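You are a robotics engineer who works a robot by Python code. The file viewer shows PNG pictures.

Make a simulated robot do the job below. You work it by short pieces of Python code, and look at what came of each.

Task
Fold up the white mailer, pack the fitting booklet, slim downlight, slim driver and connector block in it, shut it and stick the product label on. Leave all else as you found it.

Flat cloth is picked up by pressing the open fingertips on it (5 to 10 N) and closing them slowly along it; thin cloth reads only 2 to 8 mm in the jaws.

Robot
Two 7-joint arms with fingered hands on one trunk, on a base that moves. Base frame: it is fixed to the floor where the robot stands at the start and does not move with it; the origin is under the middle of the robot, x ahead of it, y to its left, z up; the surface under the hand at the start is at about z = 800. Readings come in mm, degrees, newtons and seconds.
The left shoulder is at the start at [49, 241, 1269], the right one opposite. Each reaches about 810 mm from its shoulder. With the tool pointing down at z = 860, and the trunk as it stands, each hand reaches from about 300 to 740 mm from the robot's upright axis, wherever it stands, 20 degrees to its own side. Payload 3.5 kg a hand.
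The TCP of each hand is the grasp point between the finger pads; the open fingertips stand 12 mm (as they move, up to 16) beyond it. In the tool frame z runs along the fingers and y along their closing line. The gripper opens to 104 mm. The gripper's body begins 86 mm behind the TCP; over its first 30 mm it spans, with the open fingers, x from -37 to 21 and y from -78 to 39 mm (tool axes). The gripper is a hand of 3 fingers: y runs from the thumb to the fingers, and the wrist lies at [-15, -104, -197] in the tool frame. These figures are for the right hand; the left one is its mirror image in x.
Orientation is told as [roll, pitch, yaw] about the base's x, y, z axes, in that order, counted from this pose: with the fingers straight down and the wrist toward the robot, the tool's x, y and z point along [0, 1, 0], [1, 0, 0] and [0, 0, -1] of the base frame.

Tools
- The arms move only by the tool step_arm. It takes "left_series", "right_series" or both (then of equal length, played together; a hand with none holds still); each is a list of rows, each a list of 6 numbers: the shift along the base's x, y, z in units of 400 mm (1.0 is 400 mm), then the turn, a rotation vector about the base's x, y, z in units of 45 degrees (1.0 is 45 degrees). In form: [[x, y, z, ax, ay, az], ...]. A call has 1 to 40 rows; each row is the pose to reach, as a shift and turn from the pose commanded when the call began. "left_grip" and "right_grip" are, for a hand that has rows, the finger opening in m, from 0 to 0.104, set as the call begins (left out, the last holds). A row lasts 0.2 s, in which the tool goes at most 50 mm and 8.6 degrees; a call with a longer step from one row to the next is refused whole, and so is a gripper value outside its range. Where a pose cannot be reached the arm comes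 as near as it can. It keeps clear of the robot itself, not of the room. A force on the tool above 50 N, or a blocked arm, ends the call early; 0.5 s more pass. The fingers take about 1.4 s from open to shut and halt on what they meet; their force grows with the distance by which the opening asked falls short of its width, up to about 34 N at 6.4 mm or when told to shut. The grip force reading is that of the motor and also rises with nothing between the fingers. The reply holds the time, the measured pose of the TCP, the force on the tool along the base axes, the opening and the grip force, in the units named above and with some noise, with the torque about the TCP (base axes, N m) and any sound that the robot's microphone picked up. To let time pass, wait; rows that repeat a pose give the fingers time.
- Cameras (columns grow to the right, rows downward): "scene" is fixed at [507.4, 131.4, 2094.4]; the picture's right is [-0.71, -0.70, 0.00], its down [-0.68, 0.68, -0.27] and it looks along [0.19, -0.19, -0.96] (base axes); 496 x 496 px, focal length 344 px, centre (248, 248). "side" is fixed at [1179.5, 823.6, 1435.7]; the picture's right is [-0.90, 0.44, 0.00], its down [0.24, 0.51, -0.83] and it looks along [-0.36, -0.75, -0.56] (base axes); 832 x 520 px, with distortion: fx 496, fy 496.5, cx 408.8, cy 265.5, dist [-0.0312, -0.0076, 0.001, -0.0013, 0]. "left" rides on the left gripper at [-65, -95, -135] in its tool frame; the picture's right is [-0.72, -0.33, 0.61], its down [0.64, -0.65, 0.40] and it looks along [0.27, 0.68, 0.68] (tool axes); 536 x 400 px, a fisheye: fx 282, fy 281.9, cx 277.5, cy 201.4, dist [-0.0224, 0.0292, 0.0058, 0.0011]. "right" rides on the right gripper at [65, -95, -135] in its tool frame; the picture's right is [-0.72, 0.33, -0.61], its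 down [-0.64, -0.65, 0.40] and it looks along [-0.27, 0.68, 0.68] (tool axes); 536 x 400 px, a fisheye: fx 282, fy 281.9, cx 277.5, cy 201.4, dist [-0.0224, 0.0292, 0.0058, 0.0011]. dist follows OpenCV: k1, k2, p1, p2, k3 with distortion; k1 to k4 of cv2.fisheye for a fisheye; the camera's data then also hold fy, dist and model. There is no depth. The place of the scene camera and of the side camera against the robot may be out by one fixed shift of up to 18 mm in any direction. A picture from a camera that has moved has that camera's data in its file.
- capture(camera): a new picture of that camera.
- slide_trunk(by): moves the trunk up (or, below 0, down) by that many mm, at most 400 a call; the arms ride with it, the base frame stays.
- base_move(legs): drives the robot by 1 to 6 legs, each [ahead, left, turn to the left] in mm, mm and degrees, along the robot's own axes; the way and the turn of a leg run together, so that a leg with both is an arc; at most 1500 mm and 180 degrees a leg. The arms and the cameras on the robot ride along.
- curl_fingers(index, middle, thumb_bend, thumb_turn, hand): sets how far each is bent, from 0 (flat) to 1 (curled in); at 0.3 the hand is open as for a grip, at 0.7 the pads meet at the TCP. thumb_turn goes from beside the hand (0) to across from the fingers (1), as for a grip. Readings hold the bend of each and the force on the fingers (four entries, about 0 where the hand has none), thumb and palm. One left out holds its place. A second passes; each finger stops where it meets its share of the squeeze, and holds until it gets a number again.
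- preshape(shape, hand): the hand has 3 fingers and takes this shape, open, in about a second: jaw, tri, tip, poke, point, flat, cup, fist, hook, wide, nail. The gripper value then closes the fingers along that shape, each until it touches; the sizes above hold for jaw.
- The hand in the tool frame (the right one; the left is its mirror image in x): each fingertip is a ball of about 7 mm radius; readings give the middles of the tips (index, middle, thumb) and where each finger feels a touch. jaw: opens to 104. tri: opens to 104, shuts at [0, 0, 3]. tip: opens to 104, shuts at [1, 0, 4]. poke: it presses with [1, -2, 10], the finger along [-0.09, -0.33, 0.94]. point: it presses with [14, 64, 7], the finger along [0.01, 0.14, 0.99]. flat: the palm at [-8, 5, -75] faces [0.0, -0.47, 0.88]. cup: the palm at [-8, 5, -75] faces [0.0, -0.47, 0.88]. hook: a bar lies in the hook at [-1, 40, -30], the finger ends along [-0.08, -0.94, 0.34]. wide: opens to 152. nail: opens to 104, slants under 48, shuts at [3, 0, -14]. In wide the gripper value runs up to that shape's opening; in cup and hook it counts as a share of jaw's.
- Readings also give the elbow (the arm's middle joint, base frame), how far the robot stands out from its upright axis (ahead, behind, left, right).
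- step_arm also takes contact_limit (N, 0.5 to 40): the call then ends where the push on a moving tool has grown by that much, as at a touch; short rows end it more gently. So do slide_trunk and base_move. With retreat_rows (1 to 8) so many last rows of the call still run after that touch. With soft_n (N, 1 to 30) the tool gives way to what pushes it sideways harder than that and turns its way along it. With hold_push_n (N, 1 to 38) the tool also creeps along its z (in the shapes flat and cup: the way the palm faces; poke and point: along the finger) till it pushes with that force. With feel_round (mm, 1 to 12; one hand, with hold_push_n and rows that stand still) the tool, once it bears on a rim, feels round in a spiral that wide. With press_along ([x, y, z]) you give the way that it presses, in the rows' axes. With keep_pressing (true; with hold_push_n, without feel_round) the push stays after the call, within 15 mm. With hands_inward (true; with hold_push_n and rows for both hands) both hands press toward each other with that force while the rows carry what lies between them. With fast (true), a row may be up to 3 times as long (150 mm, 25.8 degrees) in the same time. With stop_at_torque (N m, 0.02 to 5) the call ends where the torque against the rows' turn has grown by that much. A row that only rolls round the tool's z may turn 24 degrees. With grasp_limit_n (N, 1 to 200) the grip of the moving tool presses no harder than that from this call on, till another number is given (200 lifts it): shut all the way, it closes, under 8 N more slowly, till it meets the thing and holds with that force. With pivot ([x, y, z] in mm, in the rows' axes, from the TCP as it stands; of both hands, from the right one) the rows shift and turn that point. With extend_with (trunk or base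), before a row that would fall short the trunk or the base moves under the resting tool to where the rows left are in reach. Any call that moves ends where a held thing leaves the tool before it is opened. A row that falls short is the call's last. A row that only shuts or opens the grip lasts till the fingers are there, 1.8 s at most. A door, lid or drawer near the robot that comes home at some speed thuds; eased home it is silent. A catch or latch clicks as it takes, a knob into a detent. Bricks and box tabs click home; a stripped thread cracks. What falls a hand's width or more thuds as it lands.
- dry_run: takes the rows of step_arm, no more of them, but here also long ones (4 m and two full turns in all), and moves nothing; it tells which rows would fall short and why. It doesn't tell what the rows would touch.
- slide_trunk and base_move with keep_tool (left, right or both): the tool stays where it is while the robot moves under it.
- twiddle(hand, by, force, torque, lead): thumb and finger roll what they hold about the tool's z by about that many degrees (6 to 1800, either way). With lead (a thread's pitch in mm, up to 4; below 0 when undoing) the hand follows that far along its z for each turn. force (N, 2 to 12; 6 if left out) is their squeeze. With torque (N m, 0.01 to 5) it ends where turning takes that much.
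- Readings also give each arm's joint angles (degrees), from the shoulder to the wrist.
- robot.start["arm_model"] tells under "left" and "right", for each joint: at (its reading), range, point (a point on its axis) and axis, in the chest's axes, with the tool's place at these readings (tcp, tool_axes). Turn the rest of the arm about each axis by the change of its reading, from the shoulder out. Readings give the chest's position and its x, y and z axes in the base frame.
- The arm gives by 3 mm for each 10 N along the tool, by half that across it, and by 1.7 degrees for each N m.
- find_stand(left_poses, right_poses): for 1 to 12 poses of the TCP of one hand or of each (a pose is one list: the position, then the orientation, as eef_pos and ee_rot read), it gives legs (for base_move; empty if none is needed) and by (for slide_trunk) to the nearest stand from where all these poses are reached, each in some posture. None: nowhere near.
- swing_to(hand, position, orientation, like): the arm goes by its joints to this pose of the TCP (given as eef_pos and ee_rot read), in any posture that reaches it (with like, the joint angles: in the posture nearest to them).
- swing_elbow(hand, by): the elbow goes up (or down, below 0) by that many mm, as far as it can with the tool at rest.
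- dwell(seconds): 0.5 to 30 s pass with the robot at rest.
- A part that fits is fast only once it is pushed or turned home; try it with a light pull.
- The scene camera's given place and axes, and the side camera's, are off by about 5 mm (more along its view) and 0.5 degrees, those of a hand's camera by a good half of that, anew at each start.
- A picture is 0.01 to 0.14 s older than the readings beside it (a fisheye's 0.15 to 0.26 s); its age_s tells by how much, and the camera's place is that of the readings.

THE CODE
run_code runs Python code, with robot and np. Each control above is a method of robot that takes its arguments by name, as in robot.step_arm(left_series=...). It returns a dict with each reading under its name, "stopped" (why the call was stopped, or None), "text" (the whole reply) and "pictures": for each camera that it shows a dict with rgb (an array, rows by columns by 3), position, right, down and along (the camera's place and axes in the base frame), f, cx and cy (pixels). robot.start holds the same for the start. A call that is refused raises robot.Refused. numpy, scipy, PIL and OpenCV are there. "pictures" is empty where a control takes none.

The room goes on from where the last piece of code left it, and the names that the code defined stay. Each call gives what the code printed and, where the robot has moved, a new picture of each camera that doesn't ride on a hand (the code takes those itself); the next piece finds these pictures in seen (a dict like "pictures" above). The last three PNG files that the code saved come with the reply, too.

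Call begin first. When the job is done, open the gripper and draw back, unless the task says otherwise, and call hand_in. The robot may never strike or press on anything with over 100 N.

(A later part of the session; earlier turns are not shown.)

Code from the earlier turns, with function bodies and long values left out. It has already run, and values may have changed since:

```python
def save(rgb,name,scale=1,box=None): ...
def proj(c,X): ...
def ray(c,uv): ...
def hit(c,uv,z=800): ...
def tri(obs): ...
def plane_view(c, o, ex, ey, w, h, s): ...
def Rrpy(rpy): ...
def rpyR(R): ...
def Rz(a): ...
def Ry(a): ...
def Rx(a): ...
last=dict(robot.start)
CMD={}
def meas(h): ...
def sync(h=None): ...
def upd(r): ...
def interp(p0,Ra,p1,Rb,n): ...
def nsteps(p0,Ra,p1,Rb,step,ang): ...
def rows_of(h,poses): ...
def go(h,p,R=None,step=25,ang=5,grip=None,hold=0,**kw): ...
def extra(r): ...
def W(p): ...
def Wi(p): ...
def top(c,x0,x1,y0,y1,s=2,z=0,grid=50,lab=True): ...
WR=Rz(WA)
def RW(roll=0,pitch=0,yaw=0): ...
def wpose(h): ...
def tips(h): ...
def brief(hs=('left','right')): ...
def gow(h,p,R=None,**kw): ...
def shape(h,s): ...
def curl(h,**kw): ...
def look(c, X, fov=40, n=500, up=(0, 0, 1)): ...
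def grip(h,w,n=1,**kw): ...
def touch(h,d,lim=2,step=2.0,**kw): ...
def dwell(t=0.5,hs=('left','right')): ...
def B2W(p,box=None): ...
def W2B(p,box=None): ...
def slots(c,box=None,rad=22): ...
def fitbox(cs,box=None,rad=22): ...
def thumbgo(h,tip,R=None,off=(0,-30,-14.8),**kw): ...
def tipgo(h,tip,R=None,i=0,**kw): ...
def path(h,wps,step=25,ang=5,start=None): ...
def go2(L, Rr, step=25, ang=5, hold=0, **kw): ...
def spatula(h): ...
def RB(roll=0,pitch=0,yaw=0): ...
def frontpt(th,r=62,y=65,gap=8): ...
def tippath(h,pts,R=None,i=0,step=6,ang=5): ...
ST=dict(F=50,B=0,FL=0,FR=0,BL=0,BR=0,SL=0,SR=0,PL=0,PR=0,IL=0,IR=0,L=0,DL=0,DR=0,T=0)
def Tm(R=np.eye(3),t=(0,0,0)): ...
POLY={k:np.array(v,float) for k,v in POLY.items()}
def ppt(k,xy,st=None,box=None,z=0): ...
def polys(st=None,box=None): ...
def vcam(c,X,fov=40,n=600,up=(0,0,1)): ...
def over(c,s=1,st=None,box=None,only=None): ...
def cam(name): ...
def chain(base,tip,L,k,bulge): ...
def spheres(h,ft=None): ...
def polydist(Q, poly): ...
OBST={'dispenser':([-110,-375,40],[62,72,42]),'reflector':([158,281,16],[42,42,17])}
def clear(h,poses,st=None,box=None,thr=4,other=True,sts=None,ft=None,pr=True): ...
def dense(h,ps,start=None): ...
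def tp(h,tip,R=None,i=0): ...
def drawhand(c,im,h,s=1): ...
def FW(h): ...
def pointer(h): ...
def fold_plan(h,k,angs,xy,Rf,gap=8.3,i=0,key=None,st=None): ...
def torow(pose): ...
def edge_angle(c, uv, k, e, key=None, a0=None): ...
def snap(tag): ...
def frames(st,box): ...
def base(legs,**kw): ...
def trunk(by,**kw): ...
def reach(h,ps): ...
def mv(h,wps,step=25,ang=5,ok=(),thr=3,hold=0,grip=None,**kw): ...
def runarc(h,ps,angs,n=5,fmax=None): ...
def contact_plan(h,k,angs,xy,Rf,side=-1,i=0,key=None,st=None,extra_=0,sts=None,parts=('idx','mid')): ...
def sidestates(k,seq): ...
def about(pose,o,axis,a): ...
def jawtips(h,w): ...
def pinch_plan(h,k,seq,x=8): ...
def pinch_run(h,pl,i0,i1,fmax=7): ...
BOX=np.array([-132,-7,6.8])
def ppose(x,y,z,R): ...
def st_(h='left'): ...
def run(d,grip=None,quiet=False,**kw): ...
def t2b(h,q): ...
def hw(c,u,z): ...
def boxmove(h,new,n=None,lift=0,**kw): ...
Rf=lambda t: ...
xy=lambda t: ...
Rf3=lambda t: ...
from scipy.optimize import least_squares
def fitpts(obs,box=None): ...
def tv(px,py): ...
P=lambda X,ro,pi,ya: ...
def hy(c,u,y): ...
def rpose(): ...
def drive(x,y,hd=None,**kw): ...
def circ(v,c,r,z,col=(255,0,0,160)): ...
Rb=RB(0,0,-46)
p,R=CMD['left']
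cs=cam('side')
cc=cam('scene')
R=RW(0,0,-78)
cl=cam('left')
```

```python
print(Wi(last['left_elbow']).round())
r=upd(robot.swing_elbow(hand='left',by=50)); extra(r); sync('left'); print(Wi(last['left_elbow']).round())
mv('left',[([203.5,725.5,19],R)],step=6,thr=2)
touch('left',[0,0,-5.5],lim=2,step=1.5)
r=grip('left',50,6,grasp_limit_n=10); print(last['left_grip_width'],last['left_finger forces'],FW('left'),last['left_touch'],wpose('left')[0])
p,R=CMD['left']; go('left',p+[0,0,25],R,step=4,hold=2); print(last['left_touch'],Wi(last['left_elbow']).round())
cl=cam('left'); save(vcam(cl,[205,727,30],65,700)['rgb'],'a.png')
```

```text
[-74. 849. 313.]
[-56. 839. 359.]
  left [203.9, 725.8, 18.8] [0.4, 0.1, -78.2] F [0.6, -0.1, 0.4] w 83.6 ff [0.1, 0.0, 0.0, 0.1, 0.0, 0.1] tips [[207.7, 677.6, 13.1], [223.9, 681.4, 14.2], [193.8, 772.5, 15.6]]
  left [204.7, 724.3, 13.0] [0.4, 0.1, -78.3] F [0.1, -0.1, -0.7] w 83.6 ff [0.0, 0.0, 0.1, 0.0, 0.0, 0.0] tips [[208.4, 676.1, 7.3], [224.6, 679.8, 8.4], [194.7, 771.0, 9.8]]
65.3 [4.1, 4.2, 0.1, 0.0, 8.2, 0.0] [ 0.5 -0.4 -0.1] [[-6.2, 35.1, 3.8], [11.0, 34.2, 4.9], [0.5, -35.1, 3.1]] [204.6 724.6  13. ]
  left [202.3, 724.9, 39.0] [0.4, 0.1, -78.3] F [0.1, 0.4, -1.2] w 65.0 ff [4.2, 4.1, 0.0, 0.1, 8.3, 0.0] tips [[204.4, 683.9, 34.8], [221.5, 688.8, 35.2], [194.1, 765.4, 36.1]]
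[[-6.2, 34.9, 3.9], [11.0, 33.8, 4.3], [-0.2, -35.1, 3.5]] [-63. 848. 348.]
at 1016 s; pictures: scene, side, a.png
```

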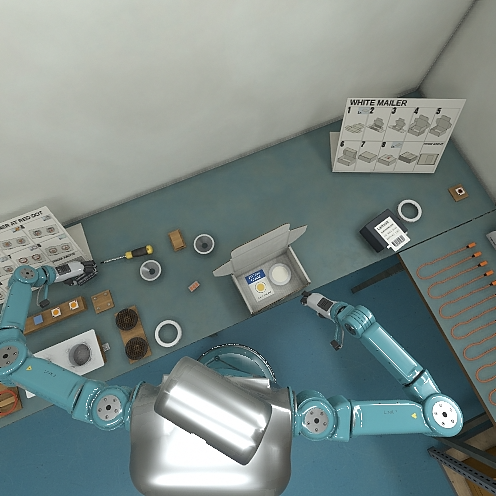

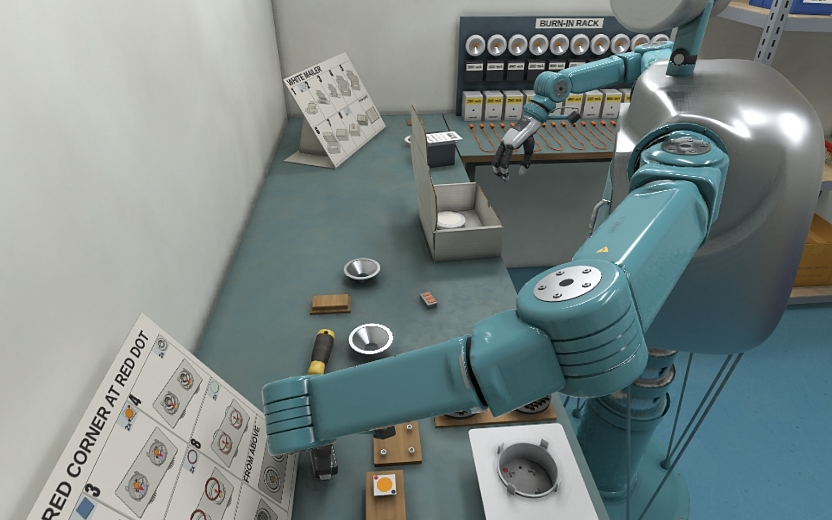

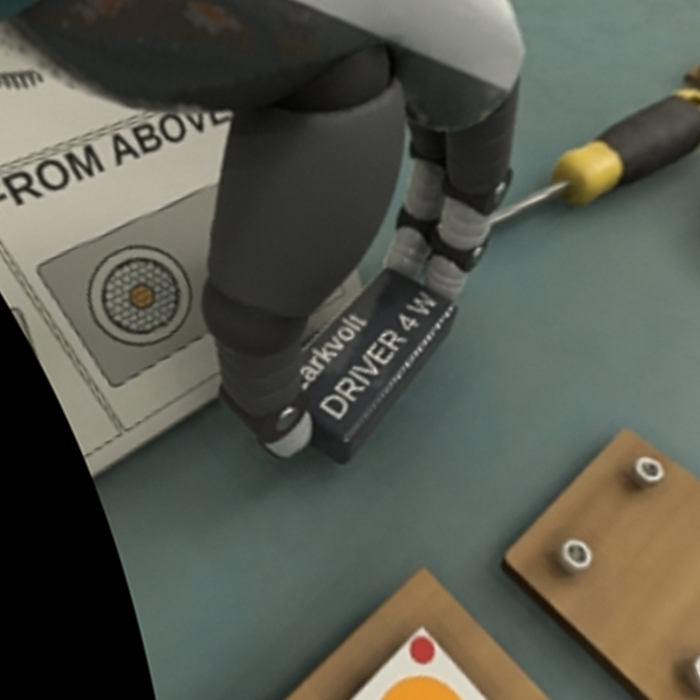

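```python
mv('left',[([190,720,100],R),([175,620,120],R)],step=20)
drive(-615,294); print(last['left_grip_width'],last['left_touch'])
Rb=RB(0,0,-90)
mv('left',[(B2W([0,320,125]),Rb),(B2W([10,60,120]),Rb),(B2W([26,44,105]),Rb)],step=22)
mv('left',[(B2W([26,44,28]),Rb)],step=10,thr=2)
touch('left',[0,0,-12],lim=2.5,step=1.5)
for w in (74,82):
    r=grip('left',w,2); print(last['left_grip_width'],last['left_finger forces'],FW('left'))
sync('left'); p,R=CMD['left']; go('left',p+[0,0,110],R,step=12)
cl=cam('left'); save(over(vcam(cl,B2W([0,10,30]),85,800)),'a.png')
```

```text
left [174.4, 617.4, 120.2] [0.0, -0.2, -78.1] F [1.7, 0.3, -0.3] w 65.7 ff [4.3, 4.2, 0.1, 0.1, 8.6, 0.0] tips [[176.6, 576.3, 116.2], [193.8, 581.4, 116.5], [165.1, 657.0, 117.4]]
base [-617.   300.8    0. ] -26.1
65.7 [[-5.3, 35.7, 4.6], [12.0, 34.0, 3.9], [-0.7, -34.9, 3.6]]
  left [-60.1, 143.8, 102.0] [-0.2, -0.2, -86.1] F [0.8, 0.3, -0.4] w 67.7 ff [4.3, 4.4, 0.1, 0.0, 8.6, 0.0] tips [[-63.6, 102.8, 98.1], [-46.0, 105.4, 98.3], [-63.0, 184.5, 98.6]]
  left [-60.4, 142.5, 27.3] [-0.2, -0.3, -86.1] F [-0.5, 1.3, 0.1] w 67.7 ff [4.5, 4.2, 0.0, 0.0, 8.7, 0.0] tips [[-64.0, 101.5, 23.4], [-46.3, 104.1, 23.7], [-63.3, 183.1, 23.8]]
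  >> stopped in row 4 (left hand): the force on the tool changed by as much as was asked; the commanded pose now lies on the row's line, as far along as the tool got
STOPPED stopped in row 4 (left hand): the force on the tool changed by as much as was asked; the commanded pose now lies on the row's line, as far along as the tool got
  left [-59.1, 143.4, 25.8] [-0.2, -0.2, -86.1] F [0.2, 0.1, 1.7] w 67.1 ff [4.7, 4.0, 0.0, 0.0, 8.9, 0.0] tips [[-62.9, 104.2, 21.4], [-45.0, 105.1, 22.1], [-62.0, 184.1, 22.4]]
74.3 [0.4, 0.0, 0.2, 0.0, 0.0, 0.1] [ 0.  -0.1 -0.3]
83.6 [0.1, 0.0, 0.0, 0.0, 0.1, 0.0] [ 0.5  1.5 -0.1]
  left [-60.0, 144.0, 135.6] [-0.2, -0.3, -86.1] F [0.4, -0.1, -0.4] w 84.1 ff [0.0, 0.0, 0.0, 0.0, 0.0, 0.0] tips [[-63.2, 95.6, 132.4], [-46.0, 97.9, 132.0], [-63.2, 192.9, 132.6]]
at 1032 s; pictures: scene, side, a.png
```

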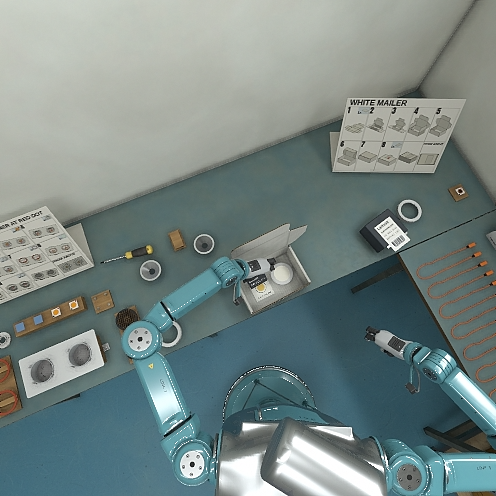

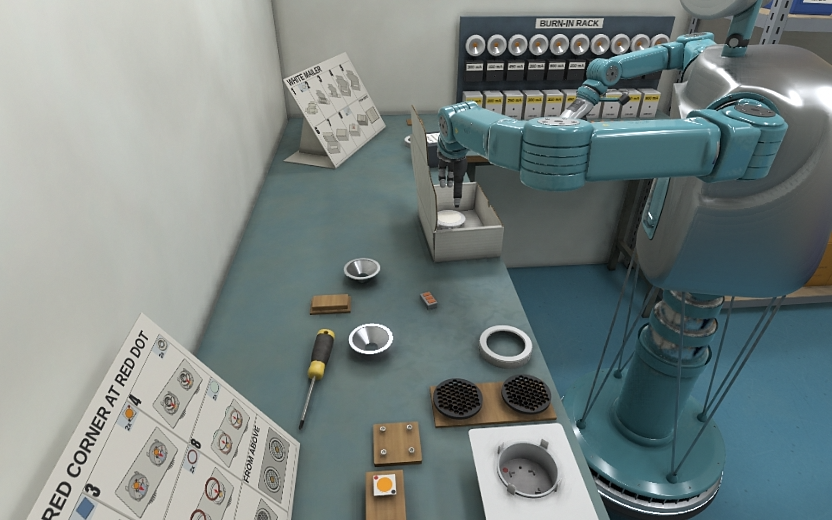

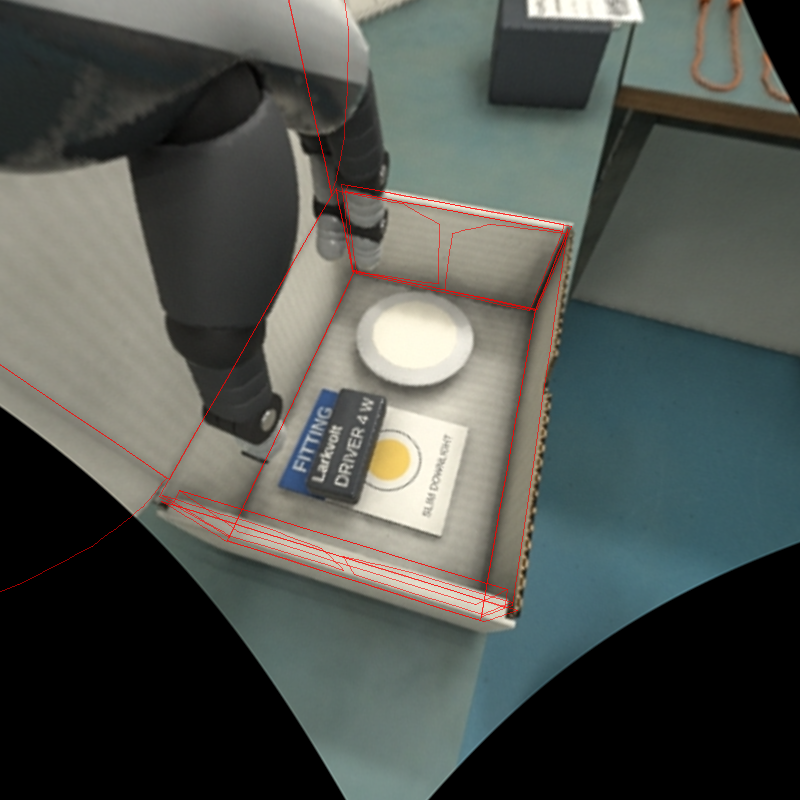

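```python
mv('left',[(B2W([0,300,135]),Rb),([-5,385,120],RW(0,0,-60)),([20,372,80],RW(0,0,-73))],step=25,grip=60,hold=2)
cl=cam('left')
save(np.hstack([top(cl,-25,55,330,410,8,11,grid=10),vcam(cl,[16,370,5],30,640)['rgb']]),'a.png')
print(Wi(cl['position']).round())
```

```text
left [21.5, 373.0, 80.9] [0.0, 0.2, -72.5] F [0.5, 0.3, 0.6] w 60.9 ff [0.0, 0.0, 0.0, 0.0, 0.0, 0.0] tips [[26.7, 335.9, 76.7], [43.0, 341.1, 77.2], [10.8, 409.5, 77.8]]
[-70. 443. 214.]
at 1037 s; pictures: scene, side, a.png
```

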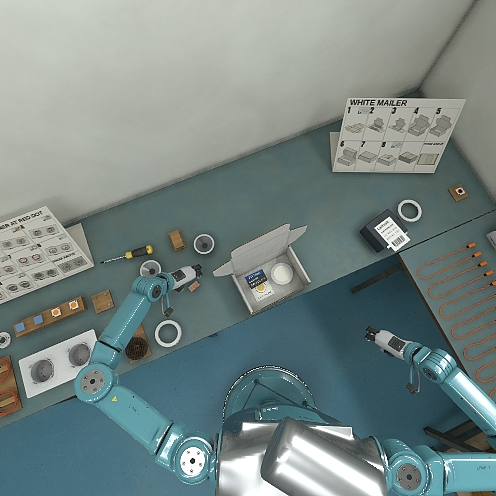

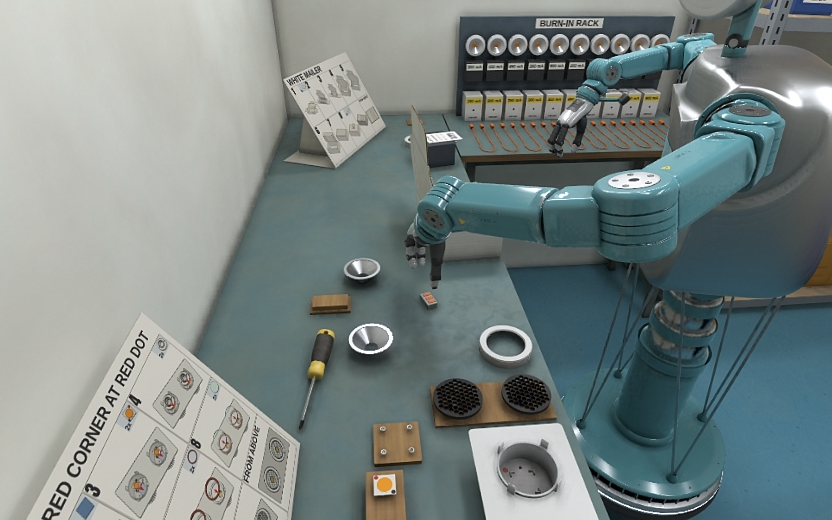

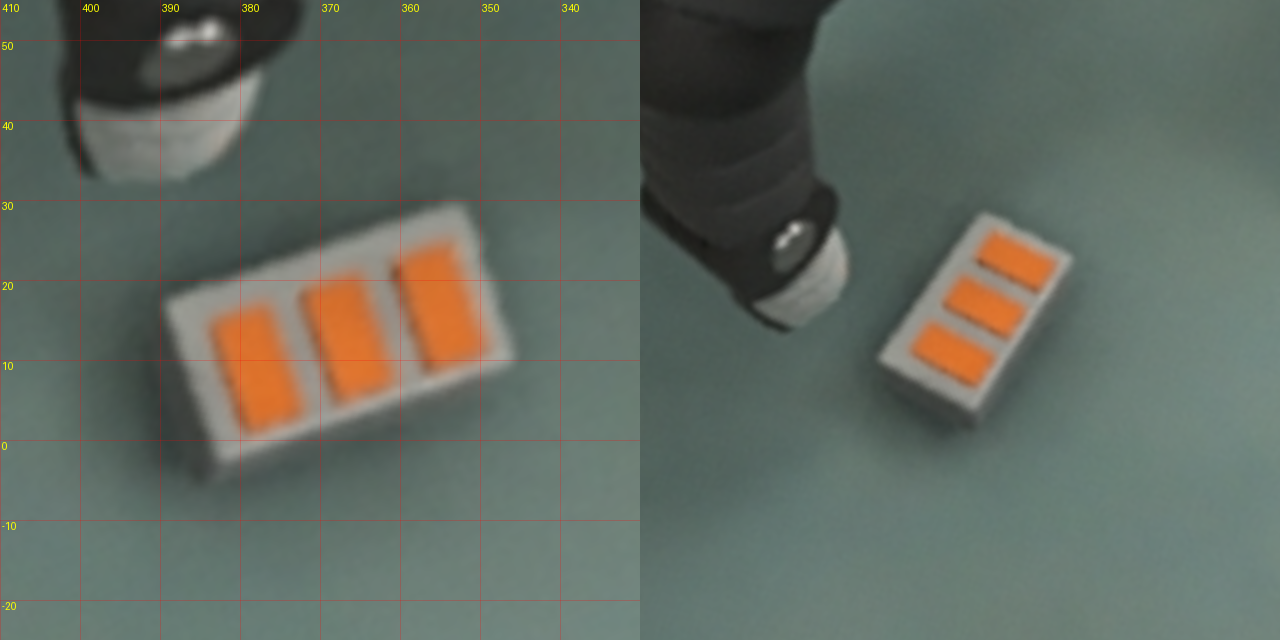

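```python
R=RW(0,0,18); c=np.array([14.2,367.7,0])-WR.T@R@np.array([2.0,0,0])
mv('left',[([10,385,70],RW(0,0,-25)),(c+[0,0,45],R)],step=20,grip=36,hold=1)
cl=cam('left'); a0=top(cl,-25,55,330,410,8,10,grid=10)
mv('left',[(c+[0,0,19],R)],step=6)
touch('left',[0,0,-9],lim=2,step=1.5)
r=grip('left',10,6,grasp_limit_n=6); print(last['left_grip_width'],last['left_finger forces'],FW('left'),last['left_touch'],wpose('left')[0])
p,R=CMD['left']; go('left',p+[0,0,20],R,step=4,hold=2); print(last['left_touch'])
cl=cam('left'); save(np.hstack([a0,vcam(cl,[14,368,25],40,640)['rgb']]),'a.png')
```

```text
left [16.5, 368.9, 45.8] [0.1, 0.1, 18.2] F [0.2, 0.1, 0.8] w 35.0 ff [0.0, 0.0, 0.0, 0.0, 0.1, 0.1] tips [[41.8, 370.7, 41.8], [36.8, 387.5, 42.4], [-8.3, 361.6, 43.1]]
  left [15.9, 368.3, 19.5] [0.2, 0.1, 18.1] F [-0.1, -0.4, 0.6] w 35.0 ff [0.1, 0.0, 0.1, 0.0, 0.1, 0.0] tips [[41.2, 370.1, 15.5], [36.2, 386.9, 16.1], [-8.9, 361.1, 16.8]]
  >> stopped in row 6 (left hand): the force on the tool changed by as much as was asked; the commanded pose now lies on the row's line, as far along as the tool got
STOPPED stopped in row 6 (left hand): the force on the tool changed by as much as was asked; the commanded pose now lies on the row's line, as far along as the tool got
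  left [15.3, 366.8, 12.5] [0.2, 0.1, 18.1] F [0.3, 0.6, 0.4] w 35.4 ff [0.1, 0.1, 0.1, 0.0, 0.2, 0.0] tips [[41.0, 367.9, 9.0], [35.6, 385.3, 9.1], [-9.5, 359.5, 9.8]]
19.3 [3.5, 1.8, 0.0, 0.1, 5.1, 0.1] [-0.9  0.8  0.7] [[-7.3, 11.6, 3.9], [10.6, 11.3, 3.2], [-0.5, -11.3, 3.0]] [ 15.4 366.9  12.6]
  left [16.0, 366.3, 33.3] [0.2, 0.1, 18.1] F [0.5, -0.1, 0.6] w 19.3 ff [3.1, 1.9, 0.0, 0.0, 5.1, 0.0] tips [[33.8, 366.6, 29.0], [29.7, 381.5, 29.2], [0.4, 361.5, 29.7]]
[[-6.2, 10.9, 3.8], [10.6, 11.6, 3.2], [-0.7, -11.1, 2.4]]
at 1047 s; pictures: scene, side, a.png
```

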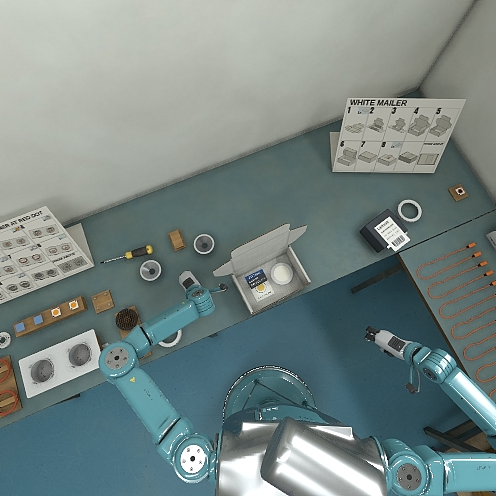

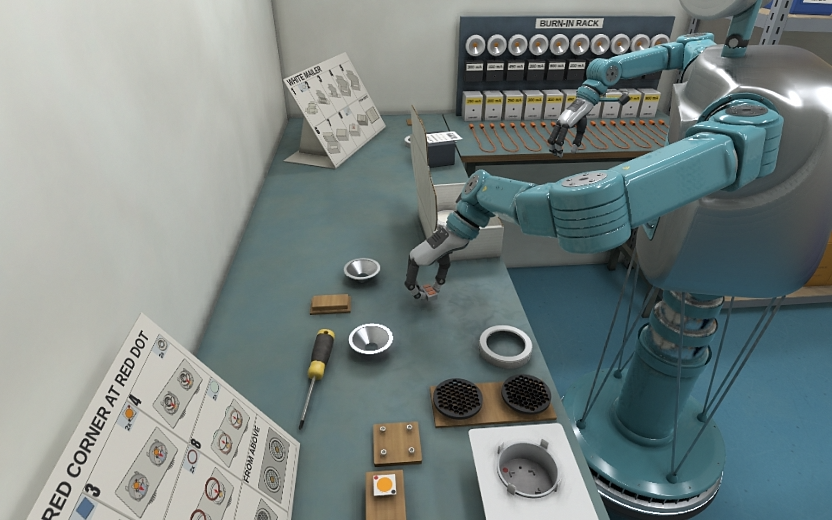

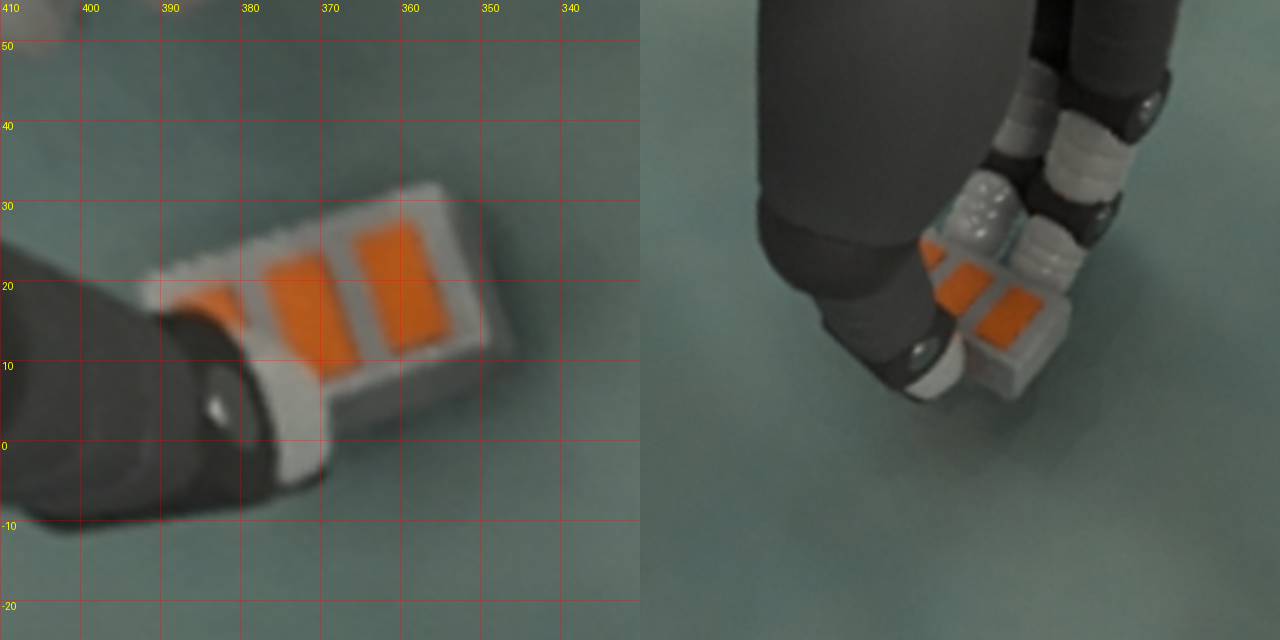

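```python
Rb=RB(0,0,-88)
mv('left',[([5,390,80],RW(0,0,-10)),([-30,385,120],RW(0,0,-60)),(B2W([-15,280,125]),Rb),(B2W([-20,45,115]),Rb)],step=20)
mv('left',[(B2W([-21,45,28]),Rb)],step=10,thr=2)
touch('left',[0,0,-12],lim=2.0,step=1.5)
for w in (28,36):
    r=grip('left',w,2); print(last['left_grip_width'],last['left_finger forces'],FW('left'))
sync('left'); p,R=CMD['left']; go('left',p+[0,0,120],R,step=12,hold=1)
cl=cam('left'); save(over(vcam(cl,B2W([0,10,30]),85,800)),'a.png')
```

```text
left [-105.4, 141.7, 116.2] [-0.3, -0.1, -83.7] F [-0.1, 0.6, 0.0] w 20.9 ff [3.4, 1.4, 0.0, 0.0, 4.8, 0.1] tips [[-109.0, 125.5, 113.0], [-92.3, 127.4, 112.4], [-107.3, 158.2, 114.2]]
  left [-105.3, 141.4, 28.4] [-0.2, -0.2, -83.9] F [-0.0, -0.2, -0.3] w 19.2 ff [2.9, 1.8, 0.0, 0.1, 4.9, 0.0] tips [[-109.4, 125.0, 26.0], [-92.6, 126.3, 25.4], [-107.7, 158.5, 24.8]]
  >> stopped in row 8 (left hand): the force on the tool changed by as much as was asked; the commanded pose now lies on the row's line, as far along as the tool got
STOPPED stopped in row 8 (left hand): the force on the tool changed by as much as was asked; the commanded pose now lies on the row's line, as far along as the tool got
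  left [-105.9, 142.9, 19.2] [-0.2, -0.2, -83.9] F [-0.4, 0.2, 1.1] w 19.2 ff [3.0, 2.0, 0.0, 0.0, 5.3, 0.0] tips [[-110.0, 126.6, 16.8], [-93.3, 127.9, 16.2], [-108.4, 160.1, 15.6]]
27.0 [0.0, 0.0, 0.1, 0.0, 0.3, 0.1] [ 0.2 -0.5  0. ]
36.4 [0.0, 0.1, 0.0, 0.1, 0.4, 0.0] [-0.2 -0.4 -0.3]
  left [-106.4, 142.4, 138.6] [0.1, 0.1, -83.7] F [-0.7, -0.8, 0.7] w 36.2 ff [0.1, 0.1, 0.0, 0.0, 0.0, 0.1] tips [[-109.9, 117.2, 133.2], [-93.5, 118.9, 133.6], [-109.9, 167.8, 135.0]]
at 1063 s; pictures: scene, side, a.png
```

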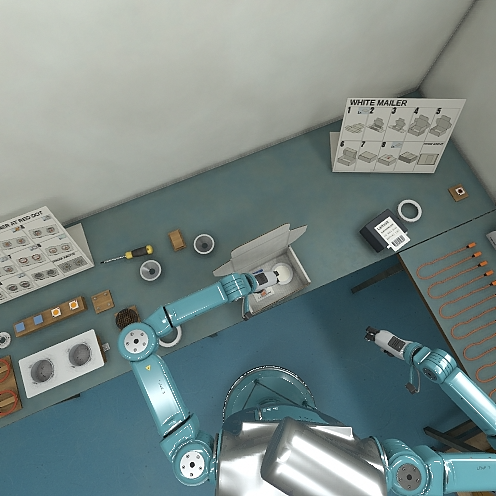

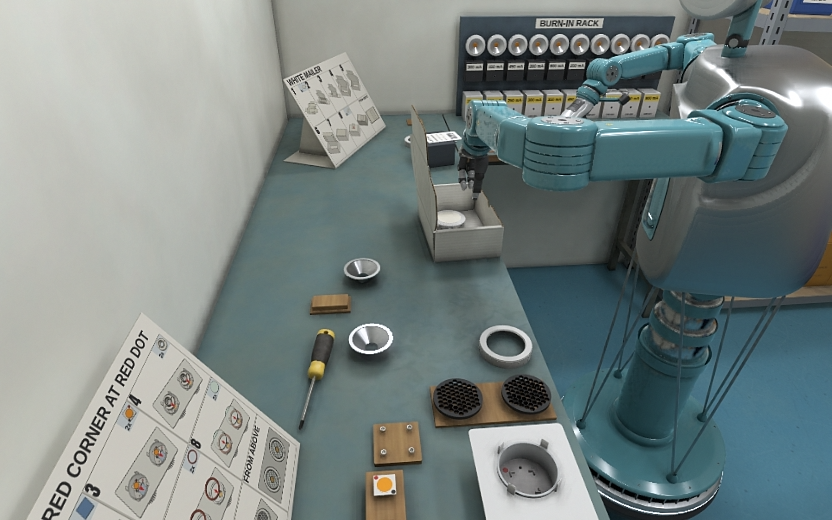

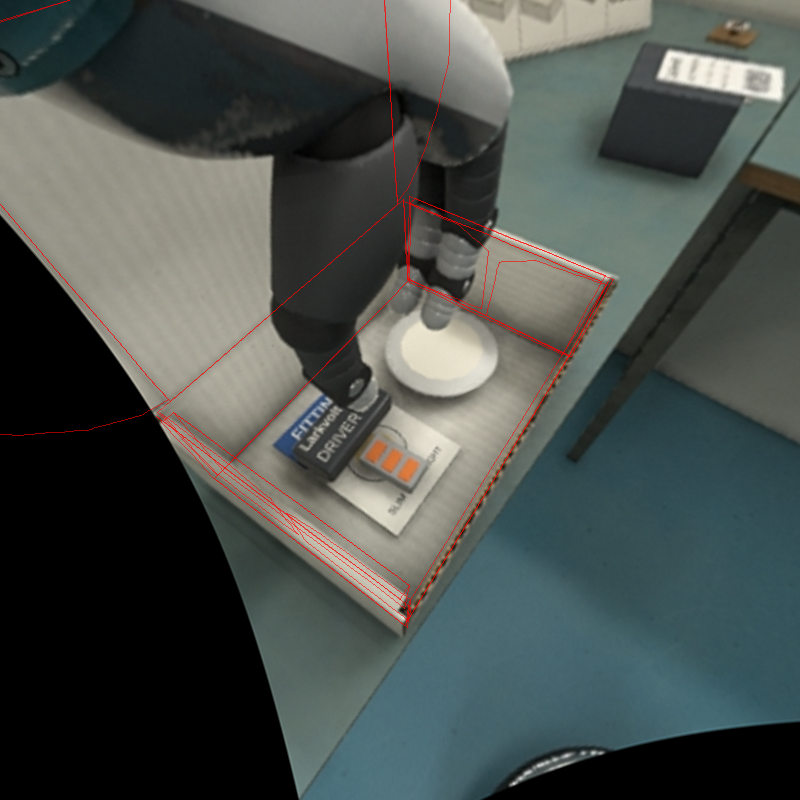

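```python
mv('left',[([-150,230,170],RW(0,0,-85)),([-180,340,185],RW(0,0,-95))],step=25)
drive(-580,63,4.1)
brief()
mv('left',[(B2W([-40,190,200]),RB(0,-10,-60))],step=25,grip=40)
mv('right',[(B2W([-40,-190,200]),RB(0,-10,60))],step=25,grip=40,hold=2)
cl=cam('left'); cr=cam('right'); cs=cam('side'); cc=cam('scene')
vl=vcam(cl,B2W([40,10,120]),90,900); vr=vcam(cr,B2W([40,-10,120]),90,900)
save(np.hstack([over(vl),over(vr)]),'a.png')
save(np.hstack([over(vcam(cc,B2W([30,0,100]),22,700,(1,0,0))),over(vcam(cs,B2W([30,60,140]),24,700))]),'b.png')
```

```text
left [-179.5, 339.9, 185.9] [-0.1, 0.1, -95.0] F [0.3, -0.7, -0.3] w 36.2 ff [0.0, 0.1, 0.1, 0.1, 0.1, 0.0] tips [[-187.9, 315.8, 180.6], [-171.5, 314.3, 180.8], [-178.0, 365.5, 182.3]]
base [-584.5   60.7    0. ] 4.300000000000001
  left [-223.2, 314.7, 186.4] [-0.1, 0.1, -64.6] F [0.5, 0.6, 0.4] w 36.2 ff [0.0, 0.0, 0.0, 0.0, 0.0, 0.0] tips [[-218.3, 289.7, 181.1], [-203.4, 296.7, 181.3], [-234.8, 337.6, 182.8]]
  right [-200.9, -204.3, 120.6] [-0.1, 0.1, 54.5] F [0.4, 0.3, 0.4] w 38.6 ff [0.0, 0.0, 0.1, 0.0, 0.0, 0.0] tips [[-190.8, -178.2, 117.1], [-176.0, -188.4, 116.1], [-216.3, -227.4, 117.3]]
  left [-136.0, 284.6, 199.3] [0.0, -10.0, -55.9] F [-0.1, 0.5, -0.5] w 39.2 ff [0.1, 0.1, 0.0, 0.0, 0.0, 0.0] tips [[-125.5, 258.4, 199.9], [-111.9, 268.1, 200.5], [-151.6, 307.9, 191.4]]
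  right [-106.2, -92.8, 201.8] [-0.2, -10.0, 64.2] F [1.0, -0.1, -0.3] w 38.6 ff [0.0, 0.0, 0.1, 0.1, 0.0, 0.1] tips [[-100.7, -65.2, 203.1], [-84.2, -72.6, 202.2], [-117.2, -117.3, 193.7]]
at 1073 s; pictures: scene, side, a.png, b.png
```

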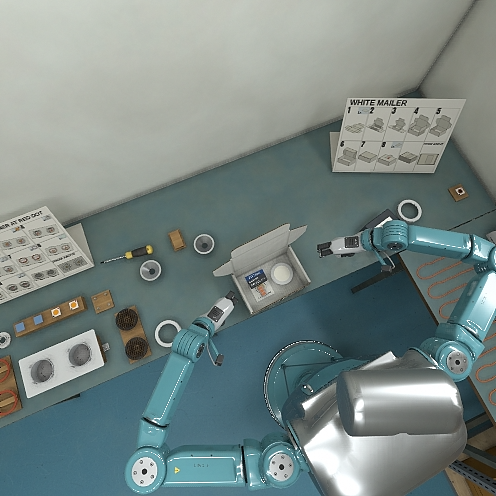

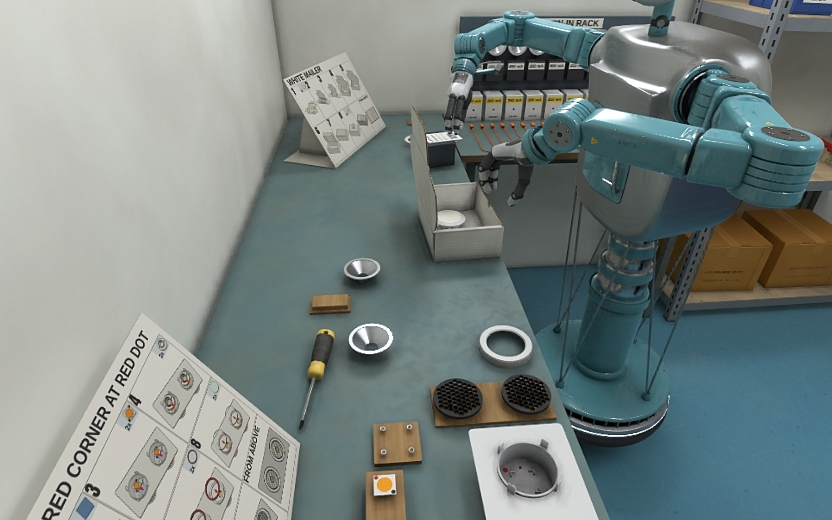

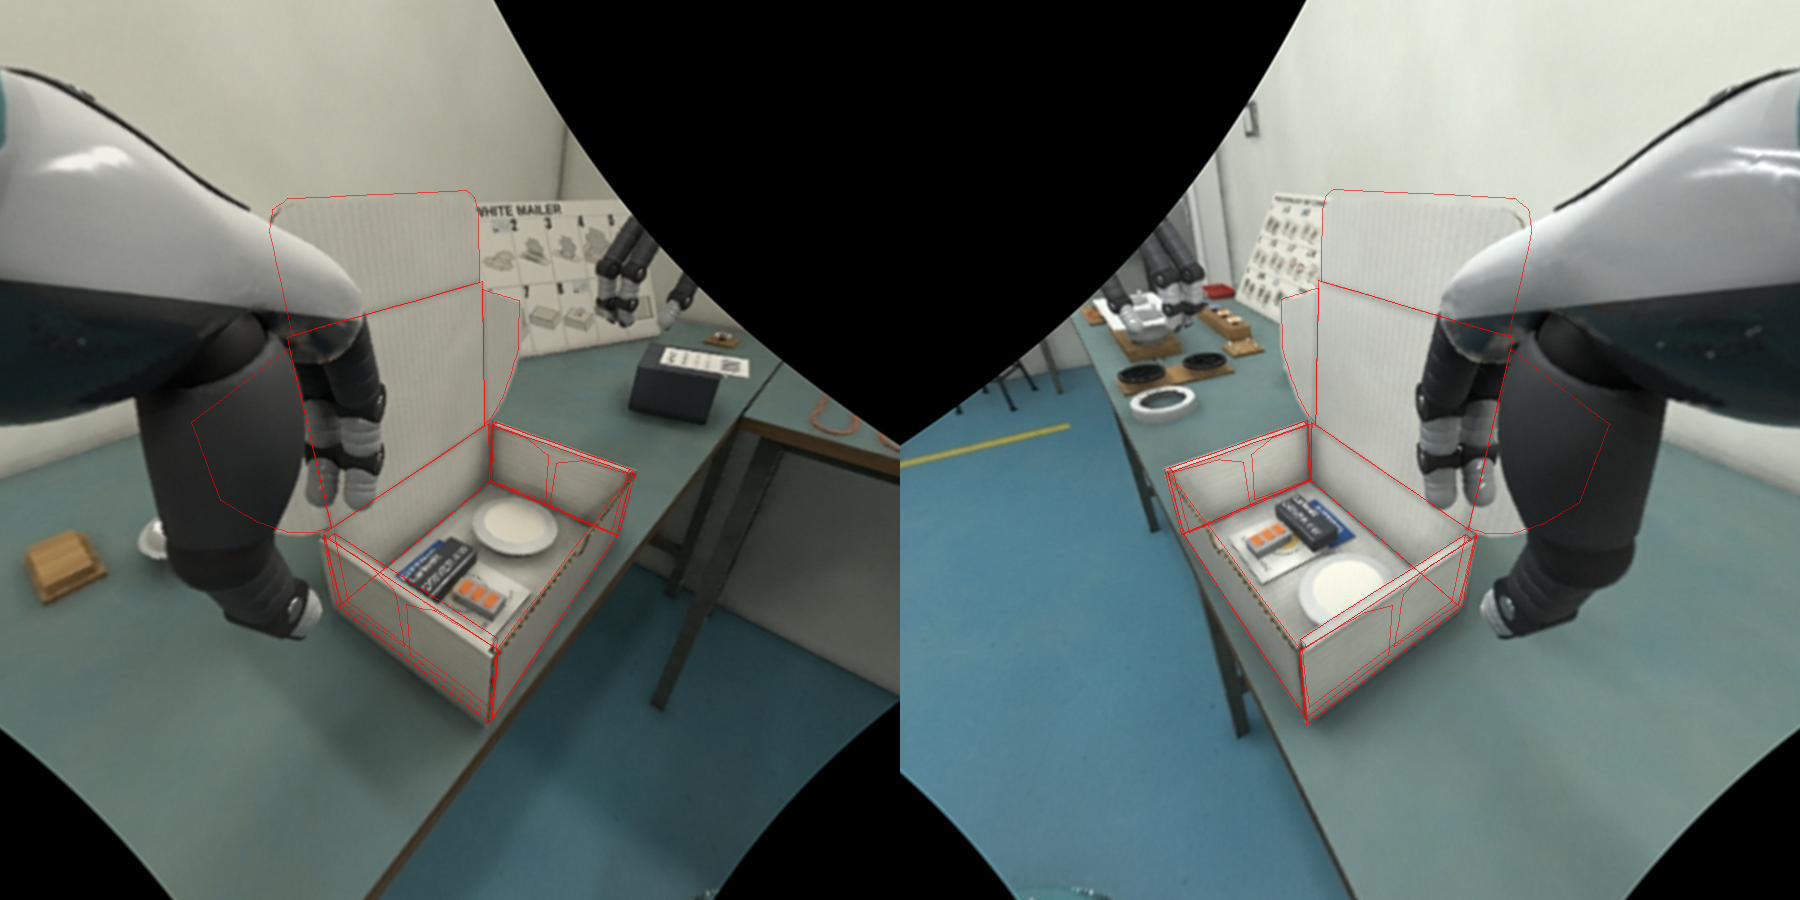

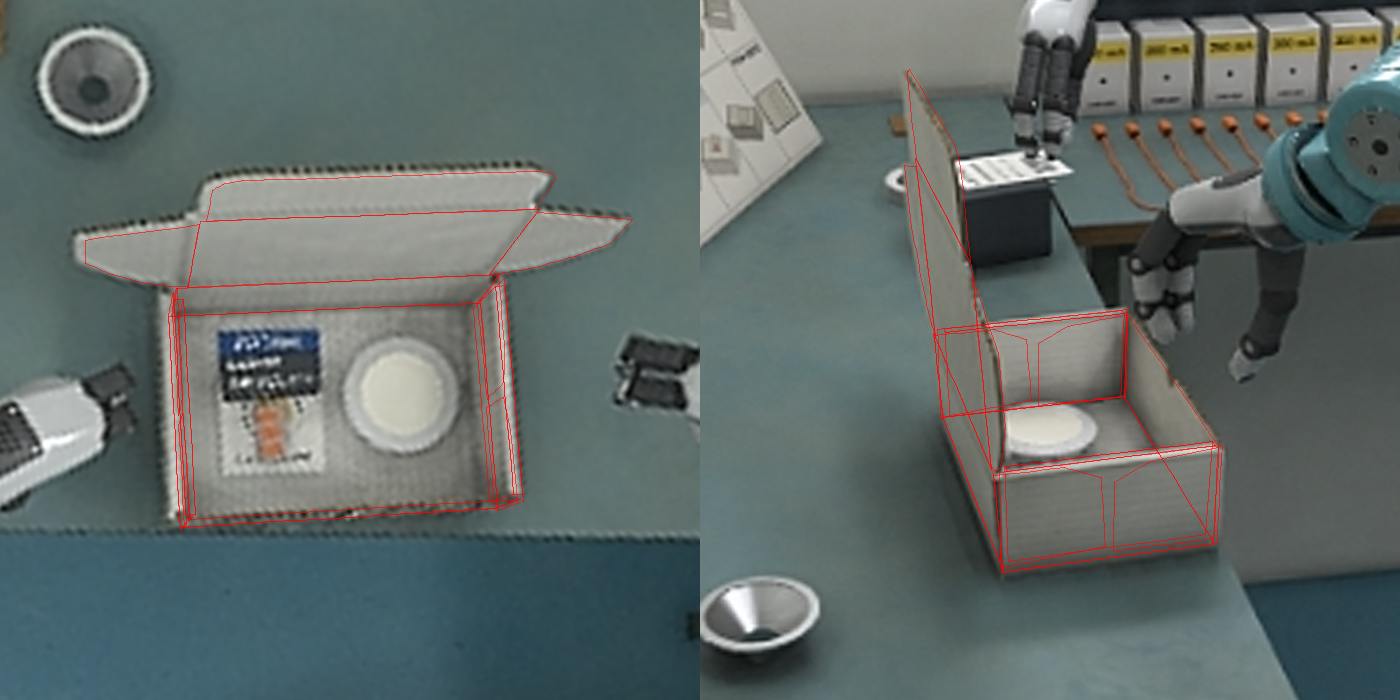

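```python
ST.update(B=86,L=-0.5); BOX[1]+=0.7
def dists(X,r,fr,keys): return {k:polydist((X-fr[k][:3,3])@fr[k][:3,:3],POLY[k])-r-1.3 for k in keys}
def fork_plan(w,angs,s0=108,Lp=-1.5):
    h='left'; nm,C,r=spheres(h,jawtips(h,w)); nm=np.array(nm); th=np.array([n in ('thD',) for n in nm]); fi=np.array([n.startswith(('idx','mid')) for n in nm]); tipT=np.array(jawtips(h,w)[2])
    x=np.array([78,128,188,10,-5,-112.]); out=[]
    for a in angs:
        s=dict(ST,DL=a,DR=a,L=Lp); fr=frames(s,BOX); xp=x.copy()
        def f(x):
            R=RB(*x[3:]); p=W(B2W(x[:3])); X=Wi(p+C@R.T); D=dists(X,r,fr,('L','T','DL','PL','SL','DR'))
            q=(Wi(p+R@tipT)-fr['DL'][:3,3])@fr['DL'][:3,:3]; hz=lambda v,m: np.minimum(v-m,0)
            Qf=(X[fi]-fr['L'][:3,3])@fr['L'][:3,:3]
            back=np.minimum(D['L'][fi],D['DL'][fi] if a<25 else 99).min(); gap=np.interp(a,[0,70,95,120],[0,0,4,10])
            return np.r_[(q[2]+8.6)*3,(q[0]-np.interp(a,[0,40],[46,52]))*0.5,(q[1]+s0)*0.3,(back-gap)*np.interp(a,[70,100],[2,0.3]),
                hz(D['T'],4),hz(D['L'],0)*2,hz(D['DL'][~th&~fi],3),hz(D['DL'][th],-0.3),hz(D['DL'][fi],np.interp(a,[0,25],[0,4])),hz(D['PL'],6),hz(Qf[:,2],5),
                hz(W2B(X)[:,1]-r,14),(x[3]-8)*0.08,(x[4]+8)*0.08,(x[3:]-xp[3:])*np.array([0.2,0.2,0.08])*(a>angs[0])]
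        x=least_squares(f,x,diff_step=1e-4).x; R=RB(*x[3:]); p=W(B2W(x[:3])); X=Wi(p+C@R.T); D=dists(X,r,fr,('L','T','DL'))
        q=(Wi(p+R@tipT)-fr['DL'][:3,3])@fr['DL'][:3,:3]
        print(a,x.round(0),'thumb',q.round(0),{k:(round(v.min(),1),str(nm[v.argmin()])) for k,v in D.items()},'fingDL',D['DL'][fi].min().round(1),'mid',(W2B(X)[:,1]-r).min().round())
        out.append((x.copy(),s))
    return out
angs=list(range(0,121,8)); FP=fork_plan(42,angs)
```

```text
0 [  88.  127.  177.   76.   19. -110.] thumb [  46. -108.   -8.] {'L': (np.float64(-0.3), 'midD'), 'T': (np.float64(44.4), 'midD'), 'DL': (np.float64(-7.6), 'thD')} fingDL 0.9 mid 77.0
8 [  84.  129.  177.   75.   20. -104.] thumb [  48. -108.   -8.] {'L': (np.float64(-0.3), 'midD'), 'T': (np.float64(45.4), 'midD'), 'DL': (np.float64(-7.7), 'thD')} fingDL 1.2 mid 73.0
16 [ 80. 129. 177.  73.  22. -97.] thumb [  50. -108.   -8.] {'L': (np.float64(-0.2), 'midD'), 'T': (np.float64(46.8), 'midD'), 'DL': (np.float64(-7.7), 'thD')} fingDL 2.1 mid 68.0
24 [ 77. 128. 177.  71.  22. -92.] thumb [  50. -108.   -9.] {'L': (np.float64(-0.1), 'midD'), 'T': (np.float64(46.2), 'midD'), 'DL': (np.float64(-9.3), 'thD')} fingDL 3.3 mid 62.0
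32 [ 73. 127. 178.  70.  23. -84.] thumb [  51. -108.   -9.] {'L': (np.float64(-0.1), 'midD'), 'T': (np.float64(46.6), 'midD'), 'DL': (np.float64(-9.3), 'thD')} fingDL 3.2 mid 57.0
40 [ 70. 124. 199.  57.  18. -79.] thumb [  53. -125.   -9.] {'L': (np.float64(0.1), 'midD'), 'T': (np.float64(24.2), 'midM'), 'DL': (np.float64(-2.4), 'thD')} fingDL 3.8 mid 51.0
48 [ 67. 120. 200.  45.  13. -73.] thumb [  53. -123.   -9.] {'L': (np.float64(0.1), 'midD'), 'T': (np.float64(16.2), 'midM'), 'DL': (np.float64(-2.4), 'thD')} fingDL 5.3 mid 49.0
56 [ 64. 115. 200.  32.   7. -69.] thumb [  52. -119.   -9.] {'L': (np.float64(0.1), 'midD'), 'T': (np.float64(8.0), 'midM'), 'DL': (np.float64(-1.9), 'thD')} fingDL 7.8 mid 49.0
64 [ 61. 109. 197.  22.   2. -66.] thumb [  52. -113.   -9.] {'L': (np.float64(0.0), 'midM'), 'T': (np.float64(4.5), 'midM'), 'DL': (np.float64(-1.2), 'thD')} fingDL 12.1 mid 50.0
72 [ 58. 104. 196.  18.   0. -64.] thumb [  52. -110.   -9.] {'L': (np.float64(0.4), 'midM'), 'T': (np.float64(3.9), 'midM'), 'DL': (np.float64(-0.2), 'thD')} fingDL 16.7 mid 48.0
80 [ 56.  97. 194.  16.  -1. -62.] thumb [  52. -108.   -9.] {'L': (np.float64(1.6), 'midM'), 'T': (np.float64(5.1), 'midM'), 'DL': (np.float64(-0.2), 'thD')} fingDL 22.0 mid 43.0
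88 [ 54.  90. 195.  15.  -2. -62.] thumb [  52. -108.   -9.] {'L': (np.float64(2.9), 'midM'), 'T': (np.float64(5.8), 'midM'), 'DL': (np.float64(-0.2), 'thD')} fingDL 27.2 mid 38.0
96 [ 53.  83. 195.  14.  -3. -62.] thumb [  52. -108.   -9.] {'L': (np.float64(4.2), 'midM'), 'T': (np.float64(6.8), 'midM'), 'DL': (np.float64(-0.2), 'thD')} fingDL 32.2 mid 31.0
104 [ 52.  75. 196.  13.  -3. -64.] thumb [  52. -108.   -9.] {'L': (np.float64(6.0), 'midM'), 'T': (np.float64(8.4), 'midM'), 'DL': (np.float64(-0.2), 'thD')} fingDL 36.7 mid 24.0
112 [ 52.  68. 196.  13.  -4. -66.] thumb [  52. -108.   -9.] {'L': (np.float64(7.9), 'midM'), 'T': (np.float64(10.3), 'midM'), 'DL': (np.float64(-0.2), 'thD')} fingDL 39.9 mid 15.0
120 [ 54.  61. 199.  11. -11. -68.] thumb [  52. -108.   -9.] {'L': (np.float64(8.5), 'midM'), 'T': (np.float64(9.9), 'midM'), 'DL': (np.float64(-0.2), 'thD')} fingDL 38.4 mid 14.0
at 1073 s; pictures: none, as the robot has not moved
```

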